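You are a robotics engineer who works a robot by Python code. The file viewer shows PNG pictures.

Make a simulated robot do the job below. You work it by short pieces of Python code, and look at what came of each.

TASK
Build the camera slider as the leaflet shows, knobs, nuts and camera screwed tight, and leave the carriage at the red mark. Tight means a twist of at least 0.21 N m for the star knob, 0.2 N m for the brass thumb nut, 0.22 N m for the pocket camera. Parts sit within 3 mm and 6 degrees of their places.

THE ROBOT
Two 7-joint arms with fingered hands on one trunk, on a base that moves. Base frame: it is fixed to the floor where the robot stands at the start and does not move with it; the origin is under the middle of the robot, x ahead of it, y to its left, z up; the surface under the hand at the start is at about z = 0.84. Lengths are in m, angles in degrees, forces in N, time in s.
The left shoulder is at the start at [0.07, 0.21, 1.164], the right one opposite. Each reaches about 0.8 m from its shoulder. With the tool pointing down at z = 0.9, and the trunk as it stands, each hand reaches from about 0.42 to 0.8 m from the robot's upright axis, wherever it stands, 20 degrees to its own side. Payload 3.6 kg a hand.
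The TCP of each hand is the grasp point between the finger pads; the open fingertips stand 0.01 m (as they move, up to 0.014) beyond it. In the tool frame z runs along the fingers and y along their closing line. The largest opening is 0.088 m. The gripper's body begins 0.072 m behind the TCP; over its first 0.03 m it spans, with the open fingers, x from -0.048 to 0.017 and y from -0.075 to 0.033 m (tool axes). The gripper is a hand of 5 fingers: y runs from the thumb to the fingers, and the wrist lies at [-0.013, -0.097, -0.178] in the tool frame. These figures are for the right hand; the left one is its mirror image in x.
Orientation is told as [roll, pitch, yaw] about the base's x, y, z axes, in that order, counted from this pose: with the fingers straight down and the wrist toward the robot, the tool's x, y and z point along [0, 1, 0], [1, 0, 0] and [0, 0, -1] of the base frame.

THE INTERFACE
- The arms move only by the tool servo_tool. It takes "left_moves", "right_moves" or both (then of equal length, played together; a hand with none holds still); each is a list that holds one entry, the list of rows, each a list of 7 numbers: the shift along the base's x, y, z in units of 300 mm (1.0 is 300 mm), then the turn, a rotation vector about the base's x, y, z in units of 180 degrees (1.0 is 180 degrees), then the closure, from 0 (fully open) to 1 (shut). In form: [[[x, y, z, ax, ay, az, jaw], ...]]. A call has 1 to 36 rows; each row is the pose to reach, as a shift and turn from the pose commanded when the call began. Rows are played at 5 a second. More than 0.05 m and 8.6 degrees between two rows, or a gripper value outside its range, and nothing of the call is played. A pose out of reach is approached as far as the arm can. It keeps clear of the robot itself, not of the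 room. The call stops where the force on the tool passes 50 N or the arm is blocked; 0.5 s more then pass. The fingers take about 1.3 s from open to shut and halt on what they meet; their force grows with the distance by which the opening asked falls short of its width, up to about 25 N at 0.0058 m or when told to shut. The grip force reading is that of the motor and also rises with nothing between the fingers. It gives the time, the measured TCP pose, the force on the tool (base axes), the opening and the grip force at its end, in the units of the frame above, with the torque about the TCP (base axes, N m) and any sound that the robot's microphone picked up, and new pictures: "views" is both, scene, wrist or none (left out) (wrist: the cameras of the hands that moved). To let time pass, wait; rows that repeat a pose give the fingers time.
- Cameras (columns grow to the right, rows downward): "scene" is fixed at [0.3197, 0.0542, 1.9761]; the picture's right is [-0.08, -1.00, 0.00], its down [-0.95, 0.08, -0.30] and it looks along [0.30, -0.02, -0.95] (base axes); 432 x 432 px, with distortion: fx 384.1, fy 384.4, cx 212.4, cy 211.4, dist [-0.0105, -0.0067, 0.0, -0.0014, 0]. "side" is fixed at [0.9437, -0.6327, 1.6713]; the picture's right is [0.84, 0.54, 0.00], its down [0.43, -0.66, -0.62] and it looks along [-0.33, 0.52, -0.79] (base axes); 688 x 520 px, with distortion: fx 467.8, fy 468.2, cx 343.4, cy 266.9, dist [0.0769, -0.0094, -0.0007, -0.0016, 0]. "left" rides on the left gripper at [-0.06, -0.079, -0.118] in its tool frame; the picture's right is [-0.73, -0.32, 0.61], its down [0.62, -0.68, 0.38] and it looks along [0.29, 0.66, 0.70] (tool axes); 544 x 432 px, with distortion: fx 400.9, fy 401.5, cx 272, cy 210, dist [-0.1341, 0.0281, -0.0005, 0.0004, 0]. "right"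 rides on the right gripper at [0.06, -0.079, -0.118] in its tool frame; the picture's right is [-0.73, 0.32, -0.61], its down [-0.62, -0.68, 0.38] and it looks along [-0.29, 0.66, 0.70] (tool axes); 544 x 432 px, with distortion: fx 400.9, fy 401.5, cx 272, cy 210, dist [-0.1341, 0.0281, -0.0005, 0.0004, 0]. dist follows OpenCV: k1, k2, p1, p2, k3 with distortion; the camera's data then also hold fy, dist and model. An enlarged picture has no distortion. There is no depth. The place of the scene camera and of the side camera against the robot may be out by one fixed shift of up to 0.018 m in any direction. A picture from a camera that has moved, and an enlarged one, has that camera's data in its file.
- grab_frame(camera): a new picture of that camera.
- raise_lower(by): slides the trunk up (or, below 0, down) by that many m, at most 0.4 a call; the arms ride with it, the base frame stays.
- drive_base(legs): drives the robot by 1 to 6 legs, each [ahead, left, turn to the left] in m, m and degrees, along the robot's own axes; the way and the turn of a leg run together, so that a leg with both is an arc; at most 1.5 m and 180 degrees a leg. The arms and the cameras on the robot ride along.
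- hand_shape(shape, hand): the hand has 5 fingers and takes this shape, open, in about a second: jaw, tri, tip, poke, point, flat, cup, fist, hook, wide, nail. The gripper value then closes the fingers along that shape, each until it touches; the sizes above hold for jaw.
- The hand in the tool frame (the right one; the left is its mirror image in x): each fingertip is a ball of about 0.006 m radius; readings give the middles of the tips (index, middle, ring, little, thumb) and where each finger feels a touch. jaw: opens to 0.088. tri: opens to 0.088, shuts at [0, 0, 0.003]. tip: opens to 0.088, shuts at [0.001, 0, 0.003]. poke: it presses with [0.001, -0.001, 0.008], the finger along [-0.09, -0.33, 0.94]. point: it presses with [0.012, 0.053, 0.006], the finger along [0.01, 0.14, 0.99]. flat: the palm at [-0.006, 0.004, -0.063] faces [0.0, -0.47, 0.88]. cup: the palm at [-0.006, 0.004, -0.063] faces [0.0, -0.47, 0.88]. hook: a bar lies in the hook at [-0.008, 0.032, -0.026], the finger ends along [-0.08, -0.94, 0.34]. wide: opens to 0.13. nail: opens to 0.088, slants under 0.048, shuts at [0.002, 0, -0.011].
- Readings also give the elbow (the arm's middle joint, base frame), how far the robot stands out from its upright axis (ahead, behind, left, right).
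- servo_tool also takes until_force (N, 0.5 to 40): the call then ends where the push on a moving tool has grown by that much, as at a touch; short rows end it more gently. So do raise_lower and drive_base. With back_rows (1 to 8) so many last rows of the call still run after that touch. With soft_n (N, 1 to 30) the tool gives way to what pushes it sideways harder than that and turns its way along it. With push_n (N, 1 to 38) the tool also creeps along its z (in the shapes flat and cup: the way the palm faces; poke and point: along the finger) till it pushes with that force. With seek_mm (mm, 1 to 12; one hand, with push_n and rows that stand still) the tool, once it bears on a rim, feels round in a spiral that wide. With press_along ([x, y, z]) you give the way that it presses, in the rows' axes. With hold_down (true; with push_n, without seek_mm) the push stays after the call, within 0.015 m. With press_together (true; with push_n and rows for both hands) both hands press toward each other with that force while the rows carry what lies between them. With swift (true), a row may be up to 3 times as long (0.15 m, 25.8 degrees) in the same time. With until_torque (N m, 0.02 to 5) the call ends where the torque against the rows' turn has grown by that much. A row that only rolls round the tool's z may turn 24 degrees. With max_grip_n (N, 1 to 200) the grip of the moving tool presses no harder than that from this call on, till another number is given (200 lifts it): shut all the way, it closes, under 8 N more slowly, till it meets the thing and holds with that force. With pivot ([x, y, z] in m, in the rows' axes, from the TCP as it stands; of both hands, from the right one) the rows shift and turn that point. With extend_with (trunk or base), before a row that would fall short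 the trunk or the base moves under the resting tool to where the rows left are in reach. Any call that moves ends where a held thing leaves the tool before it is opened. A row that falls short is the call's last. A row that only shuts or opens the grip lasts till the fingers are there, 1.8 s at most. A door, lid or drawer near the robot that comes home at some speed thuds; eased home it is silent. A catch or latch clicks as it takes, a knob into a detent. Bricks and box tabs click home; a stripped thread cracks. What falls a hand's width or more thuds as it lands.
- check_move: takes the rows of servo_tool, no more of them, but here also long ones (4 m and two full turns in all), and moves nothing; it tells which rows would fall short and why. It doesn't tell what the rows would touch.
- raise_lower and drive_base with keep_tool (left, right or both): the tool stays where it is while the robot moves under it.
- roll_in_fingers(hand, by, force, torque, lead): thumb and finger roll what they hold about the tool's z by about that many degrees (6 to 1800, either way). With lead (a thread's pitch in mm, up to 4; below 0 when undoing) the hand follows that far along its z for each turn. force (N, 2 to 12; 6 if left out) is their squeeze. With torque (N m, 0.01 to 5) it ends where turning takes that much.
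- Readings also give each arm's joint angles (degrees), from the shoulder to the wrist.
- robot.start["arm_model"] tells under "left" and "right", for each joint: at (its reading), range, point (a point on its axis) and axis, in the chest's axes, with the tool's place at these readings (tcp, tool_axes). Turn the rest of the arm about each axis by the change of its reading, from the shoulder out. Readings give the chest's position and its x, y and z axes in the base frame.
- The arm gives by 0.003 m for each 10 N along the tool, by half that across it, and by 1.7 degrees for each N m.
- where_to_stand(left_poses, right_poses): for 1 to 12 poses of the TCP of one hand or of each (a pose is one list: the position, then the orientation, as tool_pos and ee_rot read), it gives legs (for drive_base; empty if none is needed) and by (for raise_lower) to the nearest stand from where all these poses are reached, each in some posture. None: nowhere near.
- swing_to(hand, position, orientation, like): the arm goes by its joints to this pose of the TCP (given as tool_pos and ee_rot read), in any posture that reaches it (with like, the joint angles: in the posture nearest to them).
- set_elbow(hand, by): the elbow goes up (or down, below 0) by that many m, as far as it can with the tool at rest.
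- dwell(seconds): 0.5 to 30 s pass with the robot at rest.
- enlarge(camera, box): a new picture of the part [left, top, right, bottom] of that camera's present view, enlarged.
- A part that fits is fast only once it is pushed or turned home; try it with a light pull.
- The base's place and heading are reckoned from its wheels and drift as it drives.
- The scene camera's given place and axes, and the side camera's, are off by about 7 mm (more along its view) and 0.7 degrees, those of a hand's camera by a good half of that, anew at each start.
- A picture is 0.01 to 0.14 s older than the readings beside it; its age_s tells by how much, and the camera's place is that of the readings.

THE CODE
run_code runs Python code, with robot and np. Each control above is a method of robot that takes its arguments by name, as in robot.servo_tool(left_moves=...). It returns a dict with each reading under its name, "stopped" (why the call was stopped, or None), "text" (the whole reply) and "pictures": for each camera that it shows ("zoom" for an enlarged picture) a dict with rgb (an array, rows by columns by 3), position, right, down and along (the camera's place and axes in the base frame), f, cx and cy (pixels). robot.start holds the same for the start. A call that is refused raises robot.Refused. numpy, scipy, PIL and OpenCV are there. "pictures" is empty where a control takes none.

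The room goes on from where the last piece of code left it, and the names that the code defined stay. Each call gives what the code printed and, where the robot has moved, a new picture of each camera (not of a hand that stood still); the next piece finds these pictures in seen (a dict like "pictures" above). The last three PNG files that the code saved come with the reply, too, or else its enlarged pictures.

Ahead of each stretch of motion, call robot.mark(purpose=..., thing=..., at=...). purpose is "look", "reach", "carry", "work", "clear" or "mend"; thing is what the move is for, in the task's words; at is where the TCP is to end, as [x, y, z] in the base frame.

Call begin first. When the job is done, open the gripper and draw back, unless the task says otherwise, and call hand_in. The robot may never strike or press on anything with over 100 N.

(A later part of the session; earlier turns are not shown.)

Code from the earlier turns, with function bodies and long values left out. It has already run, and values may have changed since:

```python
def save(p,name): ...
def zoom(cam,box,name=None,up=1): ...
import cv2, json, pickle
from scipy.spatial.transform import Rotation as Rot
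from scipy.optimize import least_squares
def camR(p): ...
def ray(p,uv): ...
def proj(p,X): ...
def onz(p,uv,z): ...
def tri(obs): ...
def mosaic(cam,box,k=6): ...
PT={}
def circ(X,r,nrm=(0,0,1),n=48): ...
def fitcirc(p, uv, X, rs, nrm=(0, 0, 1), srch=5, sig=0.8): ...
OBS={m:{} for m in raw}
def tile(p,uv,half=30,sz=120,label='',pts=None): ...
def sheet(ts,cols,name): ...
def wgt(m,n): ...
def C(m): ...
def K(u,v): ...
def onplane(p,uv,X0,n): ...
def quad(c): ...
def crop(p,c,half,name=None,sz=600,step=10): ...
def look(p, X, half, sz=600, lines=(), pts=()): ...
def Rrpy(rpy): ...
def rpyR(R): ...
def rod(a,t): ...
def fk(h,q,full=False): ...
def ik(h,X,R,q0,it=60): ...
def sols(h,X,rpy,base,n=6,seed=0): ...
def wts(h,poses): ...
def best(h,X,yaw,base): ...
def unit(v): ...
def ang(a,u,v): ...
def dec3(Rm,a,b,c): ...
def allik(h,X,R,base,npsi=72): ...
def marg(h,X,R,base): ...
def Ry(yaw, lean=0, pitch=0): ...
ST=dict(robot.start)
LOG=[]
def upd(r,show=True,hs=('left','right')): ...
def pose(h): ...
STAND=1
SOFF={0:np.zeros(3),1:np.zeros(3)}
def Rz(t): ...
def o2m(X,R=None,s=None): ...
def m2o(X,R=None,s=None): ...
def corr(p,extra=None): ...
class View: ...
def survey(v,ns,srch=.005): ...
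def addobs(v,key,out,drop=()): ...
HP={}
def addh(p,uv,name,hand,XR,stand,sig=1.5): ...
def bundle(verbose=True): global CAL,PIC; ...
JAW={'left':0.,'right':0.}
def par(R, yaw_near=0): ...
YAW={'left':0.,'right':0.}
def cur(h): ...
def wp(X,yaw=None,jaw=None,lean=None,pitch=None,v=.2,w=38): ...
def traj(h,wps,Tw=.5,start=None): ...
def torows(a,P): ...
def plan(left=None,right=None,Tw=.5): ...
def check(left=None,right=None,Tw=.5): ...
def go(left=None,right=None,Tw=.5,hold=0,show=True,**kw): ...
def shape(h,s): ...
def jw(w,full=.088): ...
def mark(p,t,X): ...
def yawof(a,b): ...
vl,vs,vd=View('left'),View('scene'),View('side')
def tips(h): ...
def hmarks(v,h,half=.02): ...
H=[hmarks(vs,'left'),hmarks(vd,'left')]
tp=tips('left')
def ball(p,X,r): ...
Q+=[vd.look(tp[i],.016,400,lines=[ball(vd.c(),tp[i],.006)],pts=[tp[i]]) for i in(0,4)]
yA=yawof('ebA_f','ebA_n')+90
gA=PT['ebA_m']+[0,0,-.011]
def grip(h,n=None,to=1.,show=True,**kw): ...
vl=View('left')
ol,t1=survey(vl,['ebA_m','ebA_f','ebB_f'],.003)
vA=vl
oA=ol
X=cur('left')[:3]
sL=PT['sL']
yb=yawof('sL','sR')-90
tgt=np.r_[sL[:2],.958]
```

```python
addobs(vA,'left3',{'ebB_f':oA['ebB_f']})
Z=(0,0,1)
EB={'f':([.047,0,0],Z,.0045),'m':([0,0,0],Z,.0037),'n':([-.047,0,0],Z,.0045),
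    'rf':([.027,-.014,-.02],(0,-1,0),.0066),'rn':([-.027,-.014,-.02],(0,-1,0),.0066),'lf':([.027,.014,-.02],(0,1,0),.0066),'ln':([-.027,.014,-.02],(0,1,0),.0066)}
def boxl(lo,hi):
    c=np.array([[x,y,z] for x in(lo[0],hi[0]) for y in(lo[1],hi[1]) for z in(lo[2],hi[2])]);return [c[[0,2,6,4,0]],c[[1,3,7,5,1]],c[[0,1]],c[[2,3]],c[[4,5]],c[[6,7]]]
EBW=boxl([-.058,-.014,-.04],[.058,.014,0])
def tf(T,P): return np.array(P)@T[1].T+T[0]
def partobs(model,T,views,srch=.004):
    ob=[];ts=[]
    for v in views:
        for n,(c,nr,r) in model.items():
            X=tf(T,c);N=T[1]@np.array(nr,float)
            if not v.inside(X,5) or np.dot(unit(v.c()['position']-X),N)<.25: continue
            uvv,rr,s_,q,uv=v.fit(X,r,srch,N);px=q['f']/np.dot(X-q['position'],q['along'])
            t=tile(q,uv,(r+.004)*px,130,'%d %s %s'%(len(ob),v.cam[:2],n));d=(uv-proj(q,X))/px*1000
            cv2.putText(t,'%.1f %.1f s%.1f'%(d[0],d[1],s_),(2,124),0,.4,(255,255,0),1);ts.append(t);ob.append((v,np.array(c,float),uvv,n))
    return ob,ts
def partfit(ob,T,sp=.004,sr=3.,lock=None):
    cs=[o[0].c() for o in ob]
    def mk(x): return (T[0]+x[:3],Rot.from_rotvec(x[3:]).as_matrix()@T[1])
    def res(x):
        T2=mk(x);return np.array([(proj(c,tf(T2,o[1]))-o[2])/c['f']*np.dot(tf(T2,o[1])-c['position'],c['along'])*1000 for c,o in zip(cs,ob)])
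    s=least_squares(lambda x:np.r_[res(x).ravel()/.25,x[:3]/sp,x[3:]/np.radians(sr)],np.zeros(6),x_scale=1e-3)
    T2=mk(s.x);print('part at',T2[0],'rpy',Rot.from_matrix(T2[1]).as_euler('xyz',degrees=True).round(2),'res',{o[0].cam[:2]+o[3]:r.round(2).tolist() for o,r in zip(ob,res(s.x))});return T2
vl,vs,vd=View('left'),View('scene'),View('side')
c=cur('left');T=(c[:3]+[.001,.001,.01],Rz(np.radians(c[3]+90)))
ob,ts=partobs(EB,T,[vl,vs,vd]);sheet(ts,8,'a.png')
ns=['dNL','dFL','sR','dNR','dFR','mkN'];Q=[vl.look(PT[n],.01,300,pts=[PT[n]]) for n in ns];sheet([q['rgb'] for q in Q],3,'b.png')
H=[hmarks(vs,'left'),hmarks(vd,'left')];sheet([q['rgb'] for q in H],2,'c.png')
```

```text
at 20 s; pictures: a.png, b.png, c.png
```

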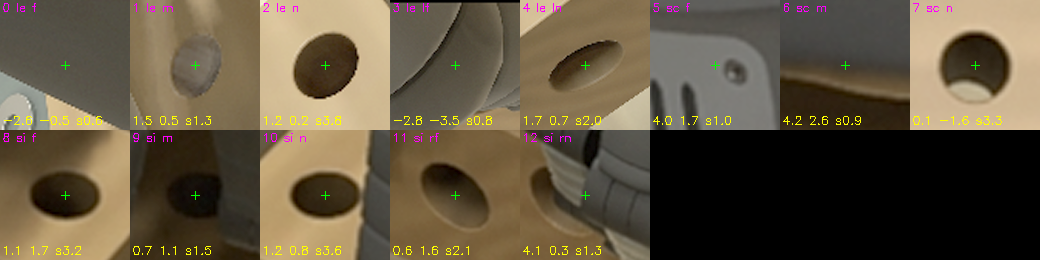

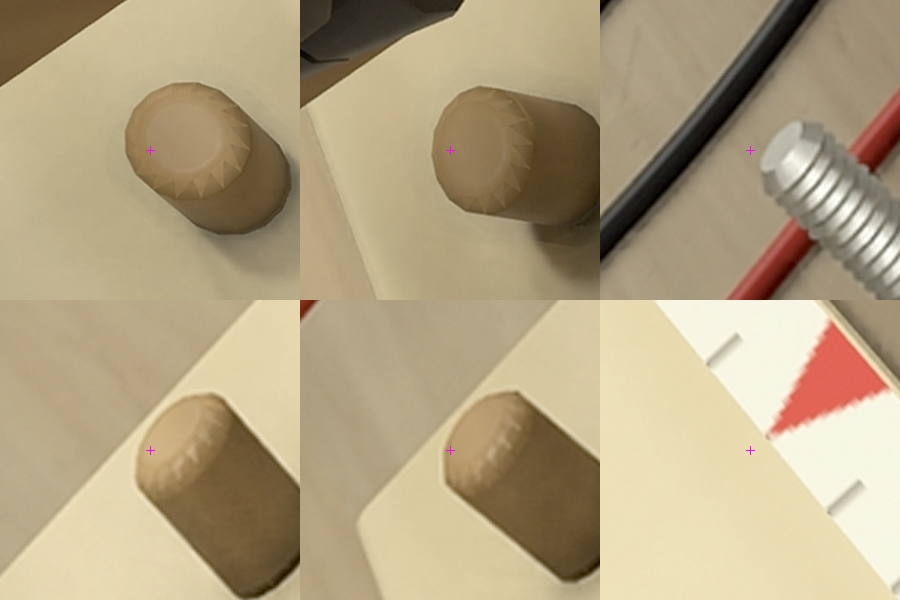

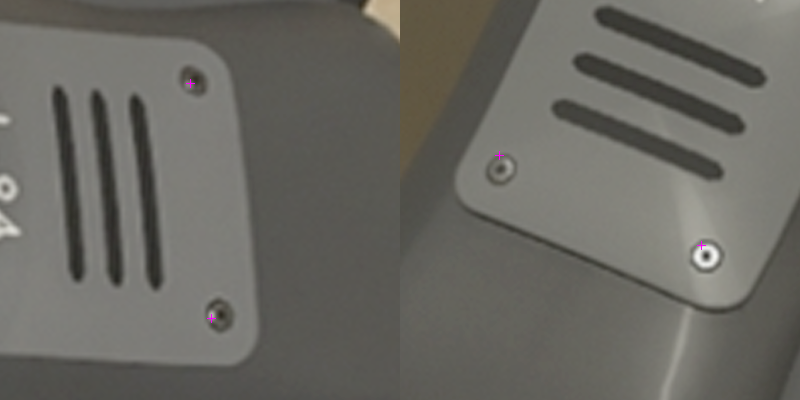

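```python
addobs(vl,'left4',{n:vl.tov(q,u) for n,q,u in zip(ns,Q,[(182,138),(177,150),(185,147),(173,132),(177,128),(168,137)])})
for q,us in((H[0],{'Ll':(194,81),'Li':(220,315)}),(H[1],{'Li':(100,169),'Ll':(306,256)})):
    for n,u in us.items(): addh(q,u,n,'left',pose('left'),1,2.)
def addtemp(tag,ob,T):
    # features of a held part seen by several cameras join the calibration
    for v,c,uvv,n in ob:
        if len({o[0].cam for o in ob if o[3]==n})<2: continue
        nm='ca_%s_%s'%(tag,n);PT.setdefault(nm,tf(T,c))
        if v.key is None: addobs(v,v.cam+'_'+tag,{})
        OBS[v.key][nm]=uvv
ob=[ob[i] for i in(1,2,4,7,8,10,11)]
addtemp('A',ob,T)
import inspect
bundle()
T=partfit(ob,T)
for n in('sL','dFL','dNL','sR','dFR','dNR','bNL'):print(n,PT[n])
print('bottom hole',tf(T,[0,0,-.04]),'tcp',cur('left'))
```

```text
left0 rms 0.54 {'bFL': [-0.3, -2.8]} (array([-0.02,  0.07,  0.06]), array([ 0.48, -0.36, -0.56]))
left3 rms 0.19 {} (array([ 0.02, -0.02, -0.  ]), array([-0.25, -0.28,  0.24]))
left4 rms 0.39 {} (array([ 0.02, -0.06, -0.01]), array([-0.5 ,  0.32,  0.07]))
scene_A rms 0.65 {} 
side_A rms 0.49 {} 
hand marks rms 0.81 2.2
scene [-0.42  0.23  0.62] [14.7 -3.4 -9.3] +- [1.2 1.1 2.4]
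side [0.45 0.23 0.12] [14.4 -7.8 -1.1] +- [1.3 0.7 2.6]
left [-0.03 -0.03  0.01] [-0.  -1.4 -3.2] +- [1.5 0.9 1.7]
right [-0.01 -0.06  0.02] [ 0.5 -0.5  3.8] +- [1.7 1.3 1.7]
stands {0: [2.01, -2.14, -0.01], 1: [-0.0, 0.0, 0.0]} sd of points [0.49 0.48 2.4 ]
part at [0.5351 0.0058 0.9671] rpy [ 0.84  0.78 -0.11] res {'lem': [0.1, -0.11], 'len': [-0.04, 0.18], 'leln': [-0.17, -0.31], 'scn': [-0.17, 0.19], 'sif': [-0.1, 0.17], 'sin': [-0.04, -0.02], 'sirf': [0.37, -0.11]}
sL [0.5326 0.0069 0.9178]
dFL [0.5798 0.0068 0.8711]
dNL [0.4856 0.0068 0.8711]
sR [ 0.5316 -0.3725  0.9177]
dFR [ 0.5786 -0.3722  0.8711]
dNR [ 0.4847 -0.3721  0.8711]
bNL [0.4687 0.0362 0.8605]
bottom hole [0.5345 0.0064 0.9271] tcp [  0.5331   0.0049   0.9585 -89.9     -0.3      0.       1.    ]
at 20 s; pictures: none, as the robot has not moved
```

```python
def toolfor(h,Tp,Td):
    X,R=o2m(*pose(h));Rr=Td[1]@Tp[1].T;Xn=Td[0]+Rr@(X-Tp[0]);p=par(Rr@R,YAW[h]);return Xn,dict(yaw=p[0],lean=p[1],pitch=p[2])
def inhand(h,Tp): X,R=o2m(*pose(h));return (R.T@(Tp[0]-X),R.T@Tp[1])
def fromhand(h,G): X,R=o2m(*pose(h));return (X+R@G[0],R@G[1])
ZB=.8605
cL=(PT['sL']*2+PT['dFL']+PT['dNL'])/4;yb=yawof('sL','sR')-90
G=inhand('left',T)
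Xn,o=toolfor('left',T,(np.r_[cL[:2],ZB+.04],Rz(np.radians(yb))));print(Xn,o)
r=go([wp(Xn+[0,0,.063],v=.02,w=4,**o),wp(Xn+[0,0,.052],v=.015),wp(Xn+[0,0,.014],v=.025),wp(Xn+[0,0,-.002],v=.015)],Tw=.3,until_force=5)
print(fromhand('left',G)[0])
```

```text
[0.5308 0.0058 0.8919] {'yaw': np.float64(-89.947582526233), 'lean': np.float64(0.4750144955292074), 'pitch': np.float64(-0.838722630332424)}
t 24.1 stopped: None
  left [0.5298, 0.0061, 0.8902] [0.9, -0.7, -90.3] F [0.5, -3.5, 3.3] T [0.01, 0.01, -0.01] w 0.0236 g 16.1 q [98.6, 57.4, -120.0, 119.6, 109.8, -36.5, -45.5]
   | left_touch: [[-0.0064, 0.014, 0.0029], [0.0063, 0.014, 0.0027], -, -, [0.0003, -0.0163, 0.0021]]
   | left joints allow a turn about the tool's z of: [160.0, -10.0]
[0.5316 0.0071 0.8988]
at 24 s; pictures: scene, left, side
```

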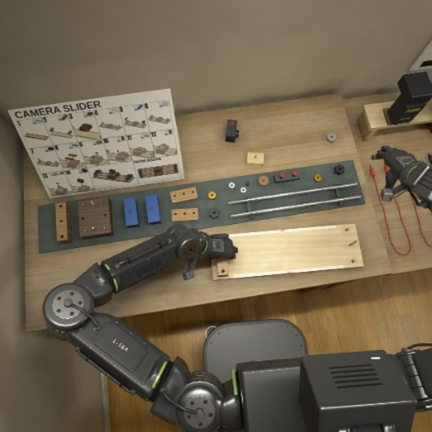

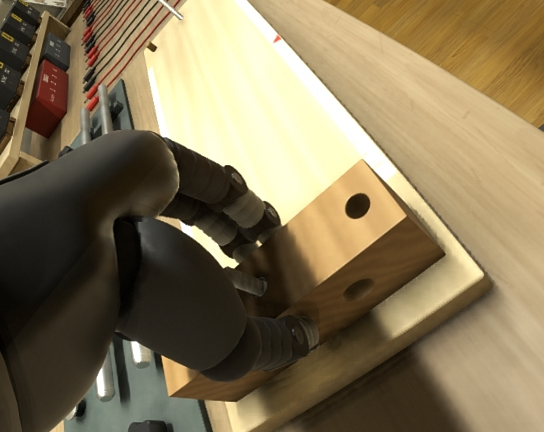

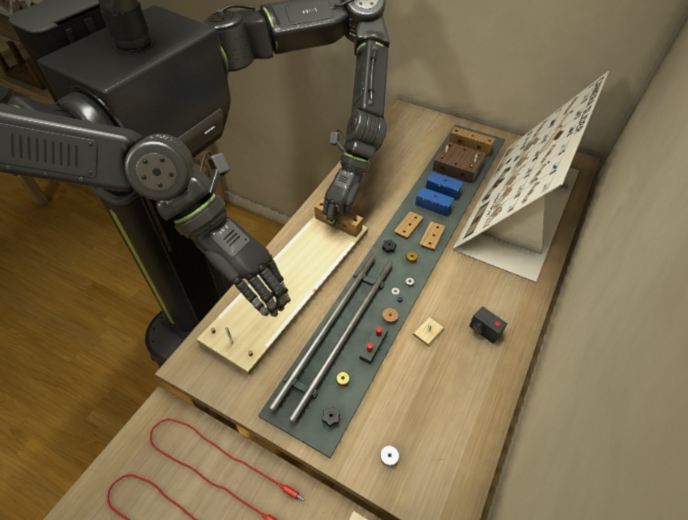

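```python
vl,vs,vd=View('left'),View('scene'),View('side')
T=(np.r_[cL[:2],ZB+.04],Rz(np.radians(yb)))
ob,ts=partobs({n:EB[n] for n in('f','n','ln','rf')},T,[vl,vs,vd],.003);sheet(ts,8,'a.png')
ob=[o for o in ob if (o[0].cam,o[3]) in[('left','n'),('left','ln'),('scene','n'),('side','f'),('side','n'),('side','rf')]]
T=partfit(ob,T)
if abs(T[0][2]-ZB-.04)<.0012:
    X=cur('left')[:3];yB=yawof('ebB_f','ebB_n')+90;gB=PT['ebB_m']+[0,0,-.012]
    mark('clear','end block',X+[0,0,.06]);grip('left',to=jw(.044),show=False)
    mark('reach','second end block',gB)
    go([wp(X+[0,0,.06],v=.12,lean=0,pitch=0),wp([.60,.26,.98],0),wp(gB+[0,-.01,.06],yB,jw(.040)),wp(gB+[0,0,.035],v=.08)])
    vl=View('left');ol,t1=survey(vl,['ebB_m','ebB_f','car_l'],.003);sheet(t1,8,'b.png')
```

```text
part at [0.5321 0.0072 0.9004] rpy [ 2.98 -0.59 -0.83] res {'len': [0.52, -0.71], 'leln': [-0.42, -0.89], 'scn': [-0.81, 0.19], 'sif': [-0.26, 0.3], 'sin': [0.51, 0.22], 'sirf': [0.9, 0.0]}
t 33.6 stopped: None
  left [0.6743, 0.4637, 0.9079] [-0.1, -0.2, 93.9] F [0.0, -0.4, -0.2] T [-0.04, -0.01, -0.01] w 0.0401 g 0.0 q [96.5, 57.4, -120.5, 59.8, 67.8, -76.1, 104.3]
   | left joints allow a turn about the tool's z of: [120.0, -20.0]
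at 34 s; pictures: scene, left, side, a.png, b.png
```

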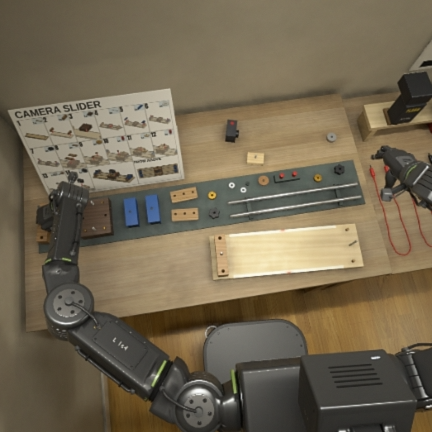

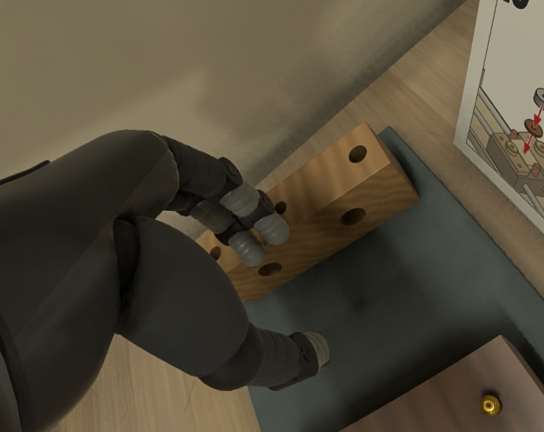

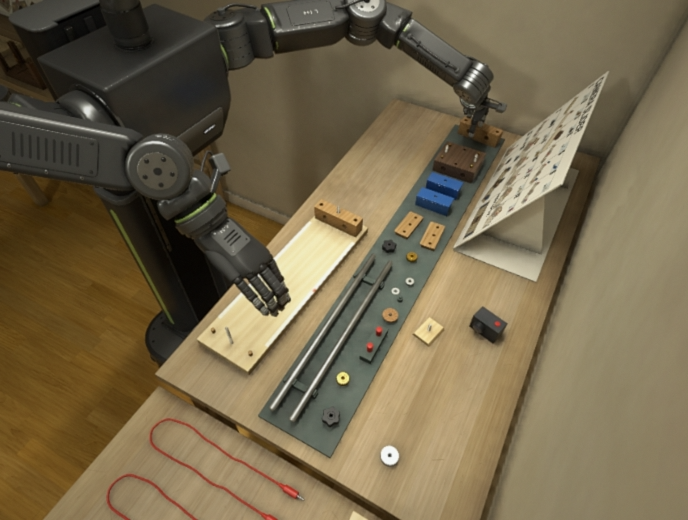

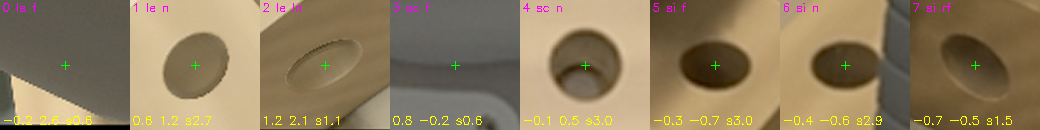

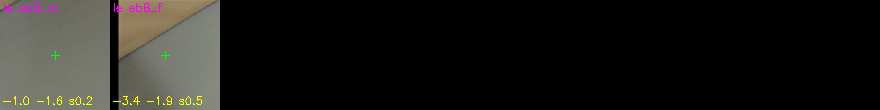

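```python
vs,vd=View('scene'),View('side')
Q=[vd.look([.675,.45,.88],.13,700,pts=[PT['ebB_m'],PT['ebA_m'],PT['car_l'],PT['car_r']]),vs.look([.675,.45,.88],.13,700,pts=[PT['ebB_m'],PT['ebA_m'],PT['car_l'],PT['car_r']])];sheet([q['rgb'] for q in Q],2,'a.png')
for l in LOG[-4:]: print(l['text'],'\n')
```

```text
t: 19.7
left_tool_pos: [0.5331, 0.0049, 0.9585]
left_ee_rot: [-0.3, 0.0, -89.9]
left_ft_force: [-0.1, 0.9, -0.3]
left_ft_torque: [0.01, -0.01, 0.01]
left_grip_width: 0.0229
left_finger_force: 16.1
left_shape: tri
left_fingertips: [[-0.0088, 0.0178, 0.0039], [0.0086, 0.0181, 0.0029], [0.021, -0.0037, -0.0549], [0.0311, -0.005, -0.0588], [-0.0002, -0.019, 0.0022]]
left_touch: [[-0.0076, 0.0142, 0.003], [0.0084, 0.0139, 0.0031], -, -, [-0.0007, -0.0159, 0.0013]]
left_joint angles: [106.7, 58.9, -115.2, 121.4, 116.1, -45.9, -41.5]
left_elbow: [0.3782, 0.3363, 1.2025]
right_tool_pos: [0.6425, -0.3743, 1.132]
right_ee_rot: [0.0, 0.1, -0.1]
right_ft_force: [0.1, -0.1, 0.0]
right_ft_torque: [0.0, 0.01, -0.02]
right_grip_width: 0.0875
right_finger_force: 0.1
right_shape: jaw
right_fingertips: [[0.0052, 0.0488, 0.0021], [-0.0093, 0.0501, 0.0028], [-0.023, 0.0503, -0.0001], [-0.0358, 0.048, -0.0157], [-0.0005, -0.0515, 0.0015]]
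right_joint angles: [-19.3, 135.7, 27.0, 113.9, -79.4, 47.3, -128.0]
right_elbow: [0.2998, -0.5414, 1.3706]
left joints allow a turn about the tool's z of: [140.0, -190.0]
trunk travel left (down, up): [-0.7, 0.24]
robot x, y, heading: [0.1305, -0.1259, 0.0]
stands out: [0.575, 0.267, 0.531, 0.494]
chest position: [0.134, -0.1242, 1.1639]
chest axes: [[1.0, -0.0035, -0.0025], [0.0035, 1.0, -0.0001], [0.0025, 0.0001, 1.0]] 

t: 24.1
left_tool_pos: [0.5298, 0.0061, 0.8902]
left_ee_rot: [0.9, -0.7, -90.3]
left_ft_force: [0.5, -3.5, 3.3]
left_ft_torque: [0.01, 0.01, -0.01]
left_grip_width: 0.0236
left_finger_force: 16.1
left_shape: tri
left_fingertips: [[-0.0069, 0.0172, 0.0031], [0.0086, 0.0181, 0.0029], [0.021, -0.0037, -0.0549], [0.0311, -0.005, -0.0588], [-0.0002, -0.019, 0.0022]]
left_touch: [[-0.0064, 0.014, 0.0029], [0.0063, 0.014, 0.0027], -, -, [0.0003, -0.0163, 0.0021]]
left_joint angles: [98.6, 57.4, -120.0, 119.6, 109.8, -36.5, -45.5]
left_elbow: [0.3906, 0.3303, 1.182]
right_tool_pos: [0.6421, -0.3744, 1.1321]
right_ee_rot: [0.1, 0.1, -0.1]
right_ft_force: [0.0, -0.4, -0.5]
right_ft_torque: [0.0, -0.01, 0.0]
right_grip_width: 0.0875
right_finger_force: 0.2
right_shape: jaw
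right_fingertips: [[0.0052, 0.0488, 0.0021], [-0.0093, 0.0501, 0.0028], [-0.023, 0.0503, -0.0001], [-0.0358, 0.048, -0.0157], [-0.0005, -0.0515, 0.0015]]
right_joint angles: [-19.5, 135.7, 26.7, 114.2, -80.0, 46.8, -127.5]
right_elbow: [0.3014, -0.5359, 1.3757]
left joints allow a turn about the tool's z of: [160.0, -10.0]
trunk travel left (down, up): [-0.7, 0.24]
robot x, y, heading: [0.1305, -0.1259, 0.0]
stands out: [0.575, 0.267, 0.528, 0.494]
chest position: [0.1335, -0.1239, 1.1669]
chest axes: [[1.0, -0.0035, -0.0021], [0.0035, 1.0, 0.0002], [0.0021, -0.0002, 1.0]] 

t: 26.3
left_tool_pos: [0.5299, 0.0063, 0.89]
left_ee_rot: [0.9, -0.7, -90.3]
left_ft_force: [0.5, -1.0, -0.4]
left_mean force: [0.14, -0.24, 0.29]
left_ft_torque: [-0.01, 0.01, 0.03]
left_grip_width: 0.0443
left_finger_force: 0.0
left_shape: tri
left_fingertips: [[-0.0075, 0.0275, 0.0029], [0.0072, 0.0277, 0.004], [0.0212, -0.0061, -0.047], [0.0313, -0.0067, -0.0536], [0.0005, -0.0287, 0.003]]
left_joint angles: [98.6, 57.4, -119.9, 119.6, 109.8, -36.5, -45.5]
left_elbow: [0.3902, 0.3349, 1.1791]
right_tool_pos: [0.6424, -0.3744, 1.132]
right_ee_rot: [0.1, 0.1, -0.1]
right_ft_force: [0.1, 0.7, -0.4]
right_mean force: [0.06, -0.32, 0.01]
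right_ft_torque: [0.02, -0.03, -0.02]
right_grip_width: 0.0875
right_finger_force: 0.0
right_shape: jaw
right_fingertips: [[0.0052, 0.0488, 0.0021], [-0.0093, 0.0501, 0.0028], [-0.023, 0.0503, -0.0001], [-0.0358, 0.048, -0.0157], [-0.0005, -0.0515, 0.0015]]
right_joint angles: [-19.5, 135.7, 26.7, 114.2, -80.0, 46.8, -127.5]
right_elbow: [0.2998, -0.5407, 1.3742]
left joints allow a turn about the tool's z of: [160.0, -10.0]
trunk travel left (down, up): [-0.703, 0.237]
robot x, y, heading: [0.1305, -0.1259, 0.0]
stands out: [0.575, 0.267, 0.529, 0.494]
chest position: [0.1339, -0.1237, 1.1666]
chest axes: [[1.0, -0.0034, -0.0024], [0.0034, 1.0, 0.0], [0.0024, 0.0, 1.0]] 

t: 33.6
left_tool_pos: [0.6743, 0.4637, 0.9079]
left_ee_rot: [-0.1, -0.2, 93.9]
left_ft_force: [0.0, -0.4, -0.2]
left_ft_torque: [-0.04, -0.01, -0.01]
left_grip_width: 0.0401
left_finger_force: 0.0
left_shape: tri
left_fingertips: [[-0.0071, 0.0267, 0.0027], [0.0069, 0.0257, 0.0037], [0.0203, -0.0065, -0.0454], [0.0292, -0.0063, -0.0516], [0.0002, -0.027, 0.0034]]
left_joint angles: [96.5, 57.4, -120.5, 59.8, 67.8, -76.1, 104.3]
left_elbow: [0.3908, 0.3297, 1.1761]
right_tool_pos: [0.6414, -0.3728, 1.1316]
right_ee_rot: [0.0, 0.1, -0.1]
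right_ft_force: [-0.2, 0.4, -1.0]
right_ft_torque: [-0.01, 0.01, 0.03]
right_grip_width: 0.0875
right_finger_force: 0.0
right_shape: jaw
right_fingertips: [[0.0052, 0.0488, 0.0021], [-0.0093, 0.0501, 0.0028], [-0.023, 0.0503, -0.0001], [-0.0358, 0.048, -0.0157], [-0.0005, -0.0515, 0.0015]]
right_joint angles: [-19.5, 135.8, 26.3, 114.5, -80.4, 46.3, -127.1]
right_elbow: [0.3005, -0.5391, 1.3778]
left joints allow a turn about the tool's z of: [120.0, -20.0]
trunk travel left (down, up): [-0.703, 0.237]
robot x, y, heading: [0.1305, -0.1259, 0.0]
stands out: [0.627, 0.267, 0.643, 0.492]
chest position: [0.1327, -0.1233, 1.1711]
chest axes: [[1.0, -0.0034, -0.0026], [0.0034, 1.0, -0.0006], [0.0026, 0.0006, 1.0]]
at 34 s; pictures: a.png
```

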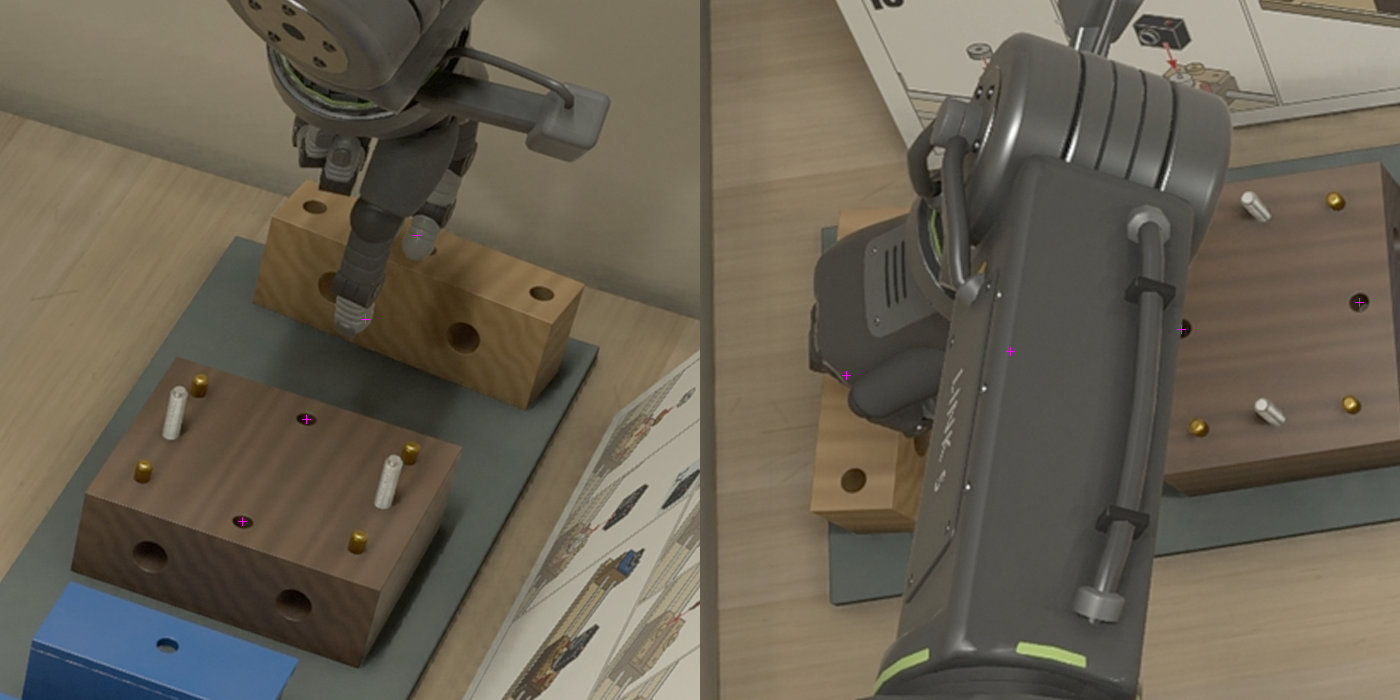

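```python
zt=PT['ebB_m'][2]
n_=onz(Q[0],(315,207),zt);f_=onz(Q[0],(541,293),zt);print(n_,f_,onz(Q[1],(153,480),zt))
T=((n_+f_)/2,Rz(np.arctan2(*(f_-n_)[1::-1])))
ob,ts=partobs({n:EB[n] for n in('f','n','rn','rf')},T,[vl,vs,vd],.003);sheet(ts,8,'a.png')
```

```text
[0.6302 0.5183 0.8858] [0.7236 0.5132 0.8858] [0.6302 0.5184 0.8858]
at 34 s; pictures: a.png
```

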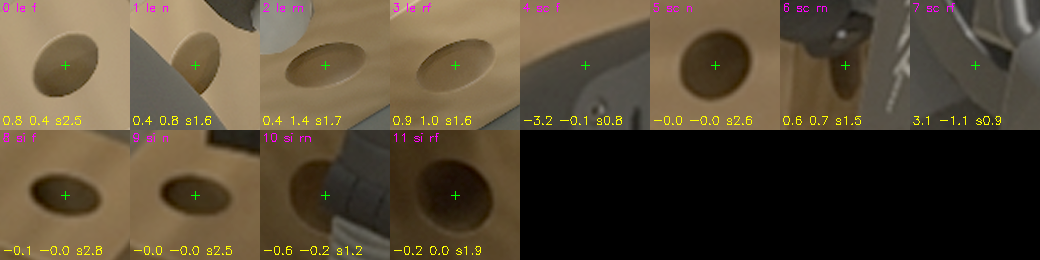

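```python
ob=[ob[i] for i in(0,1,2,3,5,8,9,11)];addtemp('B0',ob,T);bundle(False);T=partfit(ob,T)
yB=Rot.from_matrix(T[1]).as_euler('xyz',degrees=True)[2]+90;gB=T[0]+[0,0,-.012];X=cur('left')[:3]
mark('reach','second end block',gB)
go([wp(gB+[0,0,.038],yB,jw(.044),v=.1),wp(gB+[0,0,.026],v=.06)],Tw=.3,show=False)
vl=View('left');o2,ts=partobs({n:EB[n] for n in('f','rf')},T,[vl],.003);sheet(ts,4,'a.png')
dev=max(np.linalg.norm(proj(o[0].c(),tf(T,o[1]))-o[2])/o[0].virt['f']*.17 for o in o2);print('dev',dev)
if dev<.0025:
    go([wp(gB,v=.05)],Tw=.3,until_force=6)
    if not ST['stopped']: grip('left',16)
```

```text
part at [0.6771 0.5153 0.8858] rpy [-2.64  0.05 -3.13] res {'lef': [-0.11, 0.04], 'len': [0.1, -0.1], 'lern': [-0.01, -0.18], 'lerf': [-0.23, 0.03], 'scn': [0.22, -0.13], 'sif': [0.07, 0.11], 'sin': [0.0, 0.02], 'sirf': [-0.13, -0.06]}
dev 0.001896859745500678
t 36.9 stopped: None
  left [0.6756, 0.5161, 0.8728] [0.0, -0.3, 87.0] F [1.2, 0.0, -0.4] T [0.0, -0.01, 0.03] w 0.0428 g 0.1 q [90.9, 55.2, -123.5, 45.5, 73.7, -61.7, 90.6]
   | left joints allow a turn about the tool's z of: [60.0, -20.0]
t 38.5 stopped: None
  left [0.6759, 0.516, 0.8724] [0.0, -0.3, 87.0] F [-0.3, -1.2, 1.1] T [-0.04, 0.0, -0.01] w 0.0236 g 15.8 q [90.9, 55.2, -123.5, 45.5, 73.7, -61.7, 90.6]
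   | left_mean force: [0.1, 0.25, -0.02]
   | left_touch: [[-0.0078, 0.0137, 0.0029], [0.0082, 0.0135, 0.0027], -, -, [0.0001, -0.0162, 0.0014]]
   | right_mean force: [-0.01, -0.21, 0.14]
   | left joints allow a turn about the tool's z of: [60.0, -20.0]
   tips [[-0.0084, 0.0171, 0.003], [0.0083, 0.0163, 0.0036], [0.0217, -0.0051, -0.0499], [0.03, -0.0071, -0.0562], [0.0005, -0.0198, 0.002]]
at 39 s; pictures: scene, left, side, a.png
```

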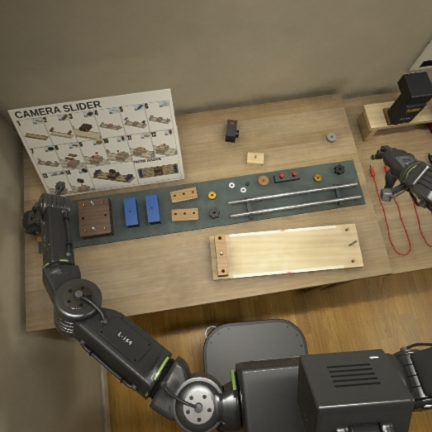

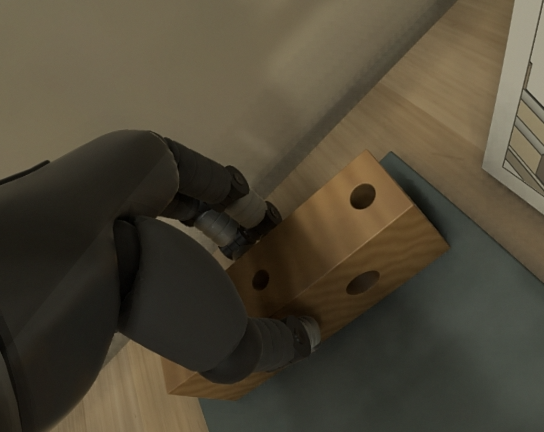

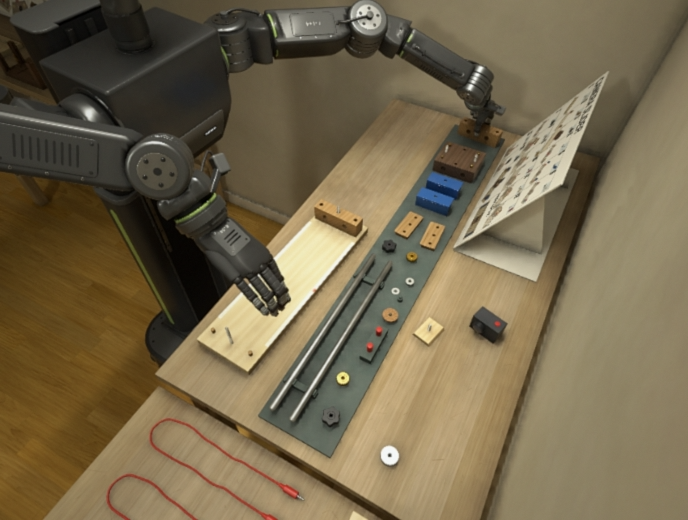

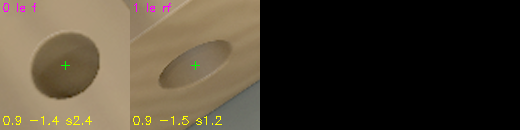

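```python
for n in EB:
    if len(n)==2: EB[n][0][1]=float(np.sign(EB[n][0][1])*.015)
X=cur('left')[:3];cR=(PT['sR']*2+PT['dFR']+PT['dNR'])/4;yb=yawof('sL','sR')-90
tgt=np.r_[cR[:2]+[-.0015,0],.955]
pl=[wp(X+[0,0,.07],v=.1),wp([.61,.15,1.0],-10),wp(tgt+[0,.03,.02],-90+yb),wp(tgt,v=.07)]
pr=[wp([.54,-.62,1.06],45,v=.1,w=18)]
r=check(pl,pr)
if 'every row' in r['text']:
    mark('carry','second end block',np.r_[cR[:2],.89]);go(pl,pr)
```

```text
34 rows: right hand would fall short: row 8, 9, 10, 11, 12, 13, 14, 15, 16, 17, 18, 19, 20, 21, 22, 23, 24, 25, 26, 27, 28, 29, 30, 31, 32, 33, 34 (row 8: joint 7 at its end (1 is at the shoulder); short by 0.004 m and 1.0 degrees; another posture of the arm reaches the last pose; with extend_with the robot looks for a place from which the rows are in reach)
left fingertips at the last pose, as now bent (base frame): [[0.523, -0.391, 0.954], [0.539, -0.391, 0.954], [0.552, -0.368, 1.006], [0.561, -0.367, 1.012], [0.531, -0.354, 0.954]]
right fingertips at the last pose, as now bent (base frame): [[0.569, -0.583, 1.059], [0.58, -0.592, 1.058], [0.59, -0.602, 1.061], [0.598, -0.613, 1.077], [0.503, -0.657, 1.06]]
at 39 s; pictures: scene, side
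```

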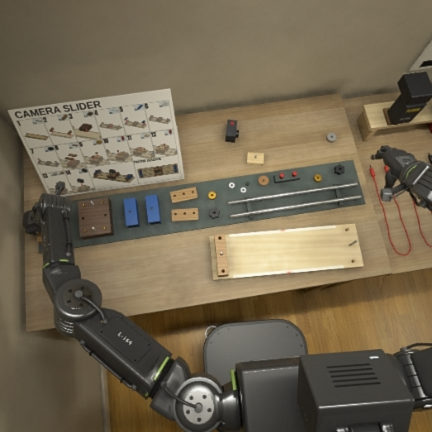

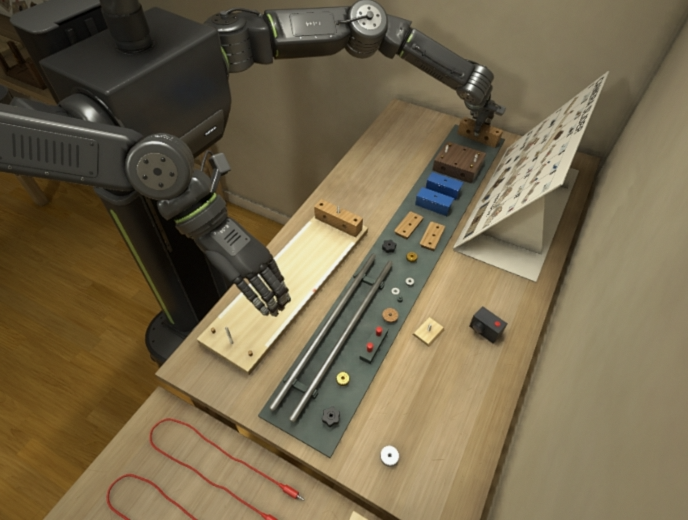

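```python
def base(): b=ST['robot x, y, heading'];c=ST['chest position'];X=o2m(c);return (X[0],X[1],b[2]+np.degrees(SOFF[STAND][2]),c[2])
def branches(h,X,R,b=None):
    r=allik(h,X,R,b or base())
    if r is None: print('  none');return
    Q,mg,E=r
    for i in range(4):
        s=slice(72*i,72*i+72);j=mg[s].argmax()
        if mg[s][j]>0: print('   br',i,int(mg[s][j]),Q[s][j].round(),E[s][j].round(2),'n',(mg[s]>3).sum())
for n,X,o in[('now',[.641,-.373,1.13],(0,)),('park45',[.54,-.62,1.06],(45,)),('park0',[.54,-.62,1.06],(0,)),('rod',[.665,-.27,.863],(4,)),('rodin',[.504,-.65,.88],(0,)),('rodin2',[.504,-.42,.88],(0,)),('rodin2 p',[.504,-.42,.88],(0,0,15)),('push',[.504,-.40,.88],(90,0,-20)),('R45',[.53,-.37,.91],(45,)),('R90',[.53,-.37,.91],(90,)),('knob',[.77,-.39,.855],(0,)),('car60',[.53,-.18,.91],(60,))]:
    print(n);branches('right',X,Ry(*o))
```

```text
now
   br 0 16 [ 144.   57. -129.  114.   89.  -64.   54.] [ 0.32 -0.58  1.3 ] n 6
   br 1 16 [ 144.   57. -129.  114.  -91.   64. -126.] [ 0.32 -0.58  1.3 ] n 6
   br 2 21 [-31. 125.  44. 114.  91. -60.  54.] [ 0.32 -0.57  1.32] n 10
   br 3 21 [ -31.  125.   44.  114.  -89.   60. -126.] [ 0.32 -0.57  1.32] n 10
park45
   br 0 13 [ 155.   29.  134.   90. -139.  -65. -120.] [ 0.33 -0.5   1.39] n 9
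   br 1 13 [155.  29. 134.  90.  41.  65.  60.] [ 0.33 -0.5   1.39] n 9
   br 2 18 [ 16. 111. -25.  90. 144. -63. -65.] [ 0.2  -0.62  1.27] n 11
   br 3 23 [  5. 121. -27.  90. -20.  58. 104.] [ 0.21 -0.6   1.31] n 17
park0
   br 0 25 [ 144.    7.  119.  110.  -98.  -55. -110.] [ 0.39 -0.4   1.4 ] n 14
   br 1 25 [144.   7. 119. 110.  82.  55.  70.] [ 0.39 -0.4   1.4 ] n 12
   br 2 32 [ 41. 113. -42. 110. 103. -48.   5.] [ 0.15 -0.62  1.25] n 16
   br 3 12 [  9. 135. -37. 110. -34.  24. 157.] [ 0.19 -0.56  1.37] n 4
rod
   br 0 25 [  92.   43. -117.  110.   42.  -56.   85.] [ 0.44 -0.52  1.16] n 14
   br 1 25 [  92.   43. -117.  110. -138.   56.  -95.] [ 0.44 -0.52  1.16] n 14
rodin
   br 0 21 [-40.  58.  44. 107.  71. -59.  -8.] [ 0.12 -0.6   1.04] n 24
   br 1 19 [119.  24. 128. 107. 109.  60.  42.] [ 0.45 -0.48  1.28] n 18
   br 2 37 [ 41. 107. -74. 107.  94. -19.   0.] [ 0.16 -0.63  1.22] n 28
   br 3 31 [  2. 115. -50. 107. -30.   4. 135.] [ 0.22 -0.62  1.27] n 13
rodin2
   br 0 2 [-37.  86.  11. 142.  33. -57.  67.] [ 0.22 -0.64  1.14] n 0
   br 1 2 [ -37.   86.   11.  142. -147.   57. -113.] [ 0.22 -0.64  1.14] n 0
   br 2 2 [-32. 119.  -7. 142.  16. -43. 107.] [ 0.3  -0.6   1.27] n 0
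   br 3 2 [ -31.  114.   -7.  142. -160.   44.  -80.] [ 0.29 -0.61  1.25] n 0
rodin2 p
   br 0 10 [  94.   84. -114.  134.   57.  -63.   59.] [ 0.26 -0.64  1.16] n 5
   br 1 10 [  94.   84. -114.  134. -123.   63. -121.] [ 0.26 -0.64  1.16] n 5
   br 2 10 [-36. 121.   4. 134.  54. -39.  79.] [ 0.32 -0.6   1.27] n 11
   br 3 10 [ -36.  121.    4.  134. -126.   39. -101.] [ 0.32 -0.6   1.27] n 11
push
   br 0 20 [ 37.  82. -60. 104. 140. -60. -95.] [ 0.25 -0.63  1.12] n 9
   br 1 25 [  92.   82. -120.  104.  -30.   56.   77.] [ 0.27 -0.63  1.15] n 9
   br 2 12 [ -51.  135.   -8.  104. -151.  -55. -152.] [ 0.38 -0.55  1.27] n 5
   br 3 16 [-50. 123.   0. 104.  12.  51.  42.] [ 0.35 -0.59  1.25] n 11
R45
   br 0 13 [  95.   85. -112.  131.   77.  -40.    4.] [ 0.26 -0.64  1.16] n 11
   br 1 4 [123. -19. 141. 131. 111.  73.  26.] [ 0.46 -0.25  1.3 ] n 1
   br 2 13 [-32. 120.   3. 131.  75. -13.  19.] [ 0.31 -0.6   1.28] n 10
   br 3 13 [ -32.  128.   -2.  131. -130.    4. -133.] [ 0.33 -0.57  1.31] n 8
R90
   br 0 25 [  96.   75. -112.  114.  120.  -55.  -66.] [ 0.31 -0.62  1.16] n 8
   br 1 25 [  96.   75. -112.  114.  -60.   55.  114.] [ 0.31 -0.62  1.16] n 8
   br 2 17 [-47. 120.  19. 114. 146. -39. -86.] [ 0.34 -0.59  1.26] n 5
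   br 3 21 [-45. 124.  15. 114. -26.  37.  88.] [ 0.35 -0.58  1.27] n 9
knob
   br 0 38 [  83.   46. -104.   80.   58.  -43.   52.] [ 0.43 -0.54  1.13] n 20
   br 1 38 [  83.   46. -104.   80. -122.   43. -128.] [ 0.43 -0.54  1.13] n 20
car60
   br 0 14 [ 109.   42. -128.  130.   57.  -31.   44.] [ 0.44 -0.52  1.23] n 15
   br 1 14 [ 109.   42. -128.  130. -123.   31. -136.] [ 0.44 -0.52  1.23] n 14
   br 2 3 [-63. 144.  42. 130.  50. -23.  57.] [ 0.44 -0.5   1.26] n 1
   br 3 3 [ -63.  144.   42.  130. -130.   23. -123.] [ 0.44 -0.5   1.26] n 1
at 39 s; pictures: none, as the robot has not moved
```

```python
def nearest(h,X,R,like,b=None):
    r=allik(h,X,R,b or base(),180)
    if r is None: return None
    Q,mg,E=r;d=np.where(mg>4,np.abs(Q-like).sum(1)-2*np.minimum(mg,25),1e9);j=d.argmin();return (Q[j].round(),int(mg[j]),E[j].round(2)) if d[j]<1e8 else None
like=np.array([90,80,-110,110,80,-40,0])
for X,o in[([.54,-.62,1.06],0),([.54,-.62,1.0],0),([.54,-.62,1.0],30),([.58,-.6,1.0],30),([.58,-.6,1.0],45),([.6,-.58,1.02],10),([.504,-.65,.88],0),([.504,-.55,.88],0),([.56,-.65,.88],0)]:
    print(X,o,nearest('right',X,Ry(o),like))
```

```text
[0.54, -0.62, 1.06] 0 (array([ 92., 103., -78., 110.,  90., -67.,   7.]), 14, array([ 0.16, -0.64,  1.17]))
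[0.54, -0.62, 1.0] 0 (array([ 90., 105., -88., 111.,  86., -56.,   8.]), 25, array([ 0.15, -0.64,  1.16]))
[0.54, -0.62, 1.0] 30 (array([ 92., 101., -89.,  99., 111., -62., -37.]), 19, array([ 0.17, -0.64,  1.16]))
[0.58, -0.6, 1.0] 30 (array([ 105.,   94., -102.,   96.,  108.,  -61.,  -32.]), 19, array([ 0.21, -0.64,  1.16]))
[0.58, -0.6, 1.0] 45 (array([ 23.,  90., -20.,  88., 118., -68., -52.]), 12, array([ 0.23, -0.64,  1.16]))
[0.6, -0.58, 1.02] 10 (array([ 112.,   92., -105.,  104.,   89.,  -60.,    2.]), 21, array([ 0.22, -0.64,  1.16]))
[0.504, -0.65, 0.88] 0 (array([  89.,  108., -109.,  107.,   84.,  -34.,   -0.]), 37, array([ 0.13, -0.63,  1.16]))
[0.504, -0.55, 0.88] 0 (array([  88.,  106., -111.,  125.,   57.,  -38.,   34.]), 18, array([ 0.14, -0.64,  1.16]))
[0.56, -0.65, 0.88] 0 (array([  90.,   98., -109.,   99.,   85.,  -34.,    3.]), 37, array([ 0.19, -0.64,  1.15]))
at 39 s; pictures: none, as the robot has not moved
```

```python
qn=np.array(ST['right_joint angles']);park=np.array([.55,-.62,1.04]);qt=nearest('right',park,Ry(20),like)[0];print(qt)
b=base()
for s in np.linspace(0,1,11):
    X,R,ax,ps=fk('right',qn+s*(qt-qn),True);o=np.array([b[0],b[1],b[3]]);print(round(s,1),'tcp',(X+o).round(2),'z',R[:,2].round(2),'cam',(X+o+R@[.06,-.079,-.118]).round(2),'wrist',(ps[5]+o).round(2),'elb',(ps[3]+o).round(2))
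```

```text
[ 93. 100. -83. 101. 104. -65. -21.]
0.0 tcp [ 0.64 -0.37  1.13] z [ 0.  0. -1.] cam [ 0.56 -0.31  1.25] wrist [ 0.54 -0.38  1.31] elb [ 0.3  -0.54  1.37]
0.1 tcp [ 0.64 -0.37  1.18] z [ 0.11  0.49 -0.86] cam [ 0.57 -0.36  1.32] wrist [ 0.52 -0.44  1.33] elb [ 0.26 -0.55  1.37]
0.2 tcp [ 0.65 -0.4   1.25] z [ 0.36  0.81 -0.47] cam [ 0.57 -0.43  1.37] wrist [ 0.5  -0.49  1.34] elb [ 0.22 -0.57  1.36]
0.3 tcp [ 0.66 -0.46  1.32] z [0.6  0.8  0.06] cam [ 0.55 -0.53  1.4 ] wrist [ 0.47 -0.54  1.35] elb [ 0.19 -0.59  1.34]
0.4 tcp [ 0.65 -0.55  1.37] z [0.74 0.44 0.52] cam [ 0.52 -0.63  1.39] wrist [ 0.45 -0.59  1.34] elb [ 0.16 -0.6   1.31]
0.5 tcp [ 0.63 -0.65  1.37] z [ 0.72 -0.11  0.68] cam [ 0.48 -0.7   1.34] wrist [ 0.43 -0.62  1.32] elb [ 0.14 -0.61  1.28]
0.6 tcp [ 0.6  -0.74  1.32] z [ 0.61 -0.62  0.49] cam [ 0.46 -0.73  1.27] wrist [ 0.42 -0.65  1.3 ] elb [ 0.13 -0.62  1.25]
0.7 tcp [ 0.58 -0.78  1.23] z [ 0.47 -0.88  0.03] cam [ 0.44 -0.72  1.2 ] wrist [ 0.42 -0.66  1.27] elb [ 0.13 -0.63  1.22]
0.8 tcp [ 0.57 -0.76  1.14] z [ 0.34 -0.8  -0.49] cam [ 0.44 -0.68  1.15] wrist [ 0.43 -0.67  1.25] elb [ 0.14 -0.63  1.2 ]
0.9 tcp [ 0.56 -0.7   1.07] z [ 0.2  -0.45 -0.87] cam [ 0.45 -0.63  1.14] wrist [ 0.44 -0.67  1.23] elb [ 0.16 -0.64  1.18]
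1.0 tcp [ 0.55 -0.62  1.04] z [ 0. -0. -1.] cam [ 0.45 -0.59  1.16] wrist [ 0.46 -0.66  1.22] elb [ 0.18 -0.64  1.17]
at 39 s; pictures: none, as the robot has not moved
```

```python
mark('clear','right hand out of the way of the end block',park)
try:
    r=robot.swing_to(hand='right',position=[float(v) for v in park],orientation=[0,0,20],like=[float(v) for v in qt]);upd(r)
    r=check(pl)
    if 'every row' in r['text']:
        mark('carry','second end block',np.r_[cR[:2],.89]);go(pl)
except robot.Refused as e: print('refused',e)
```

```text
t 43.2 stopped: None
  left [0.6761, 0.5165, 0.8725] [0.0, -0.3, 87.0] F [1.1, 0.0, -0.3] T [0.03, 0.0, -0.01] w 0.023 g 16.2 q [90.7, 55.0, -123.4, 45.2, 73.8, -61.6, 90.5]
  right [0.5494, -0.6205, 1.0395] [0.1, 0.2, 20.0] F [-0.5, -0.9, -0.7] T [0.0, 0.0, 0.0] w 0.0875 g 0.1 q [83.2, 100.3, -74.8, 101.0, 105.7, -63.3, -21.3]
   | left_touch: [[-0.007, 0.0141, 0.0029], [0.0087, 0.0142, 0.003], -, -, [0.0001, -0.0162, 0.0018]]
34 rows: every row is in reach
left fingertips at the last pose, as now bent (base frame): [[0.523, -0.392, 0.953], [0.538, -0.391, 0.953], [0.552, -0.371, 1.011], [0.562, -0.369, 1.015], [0.531, -0.354, 0.954]]
t 51.2 stopped: None
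  left [0.5295, -0.3742, 0.9572] [-0.3, 0.0, -90.5] F [0.3, 0.4, -1.1] T [-0.02, -0.02, -0.02] w 0.0223 g 16.0 q [88.9, -7.9, -93.9, 79.3, 92.0, -49.0, -3.9]
   | left_touch: [[-0.0066, 0.0129, 0.0033], [0.0068, 0.0134, 0.0041], -, -, [0.0001, -0.0172, 0.0031]]
   | left joints allow a turn about the tool's z of: [40.0, -80.0]
at 51 s; pictures: scene, right, left, side
```

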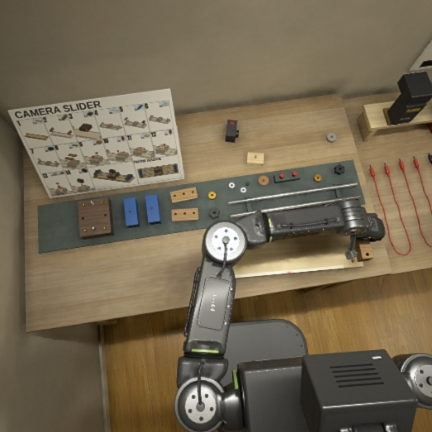

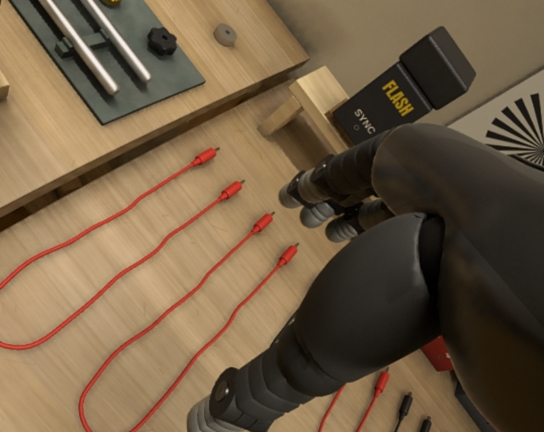

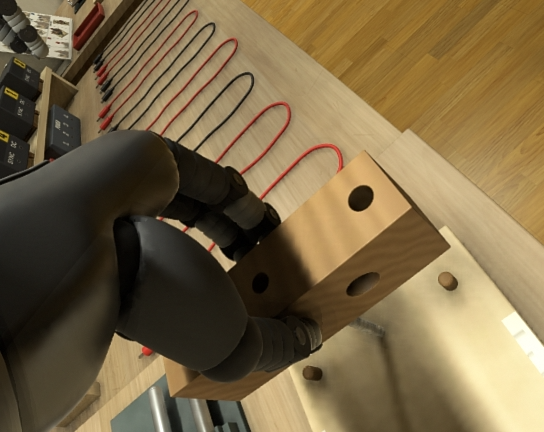

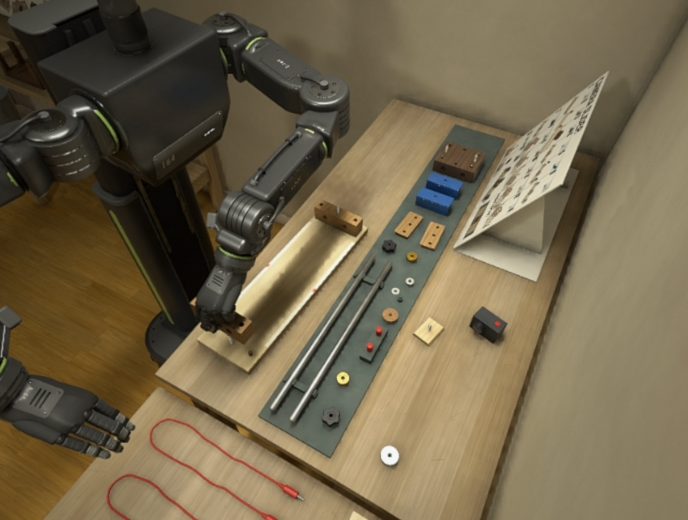

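```python
vl,vs,vd,vr=View('left'),View('scene'),View('side'),View('right')
c=cur('left');T=(c[:3]+[.001,.001,.012],Rz(np.radians(c[3]+90)))
ob,ts=partobs(EB,T,[vl,vs,vd]);sheet(ts,8,'a.png')
Q=[vl.look(PT[n],.01,300,pts=[PT[n]]) for n in('dNR','dFR')]+[vd.look(PT['dFR'],.01,300,pts=[PT['dFR']])]+[vr.look(PT['knobR'],.01,300,pts=[PT['knobR']]),vr.look(PT['spacer'],.01,300,pts=[PT['spacer']]),vr.look(PT['mNR'],.01,300,pts=[PT['mNR']])];sheet([q['rgb'] for q in Q],3,'b.png')
H=[hmarks(vs,'left'),hmarks(vd,'left'),hmarks(vd,'right')];sheet([q['rgb'] for q in H],3,'c.png')
```

```text
at 51 s; pictures: a.png, b.png, c.png
```

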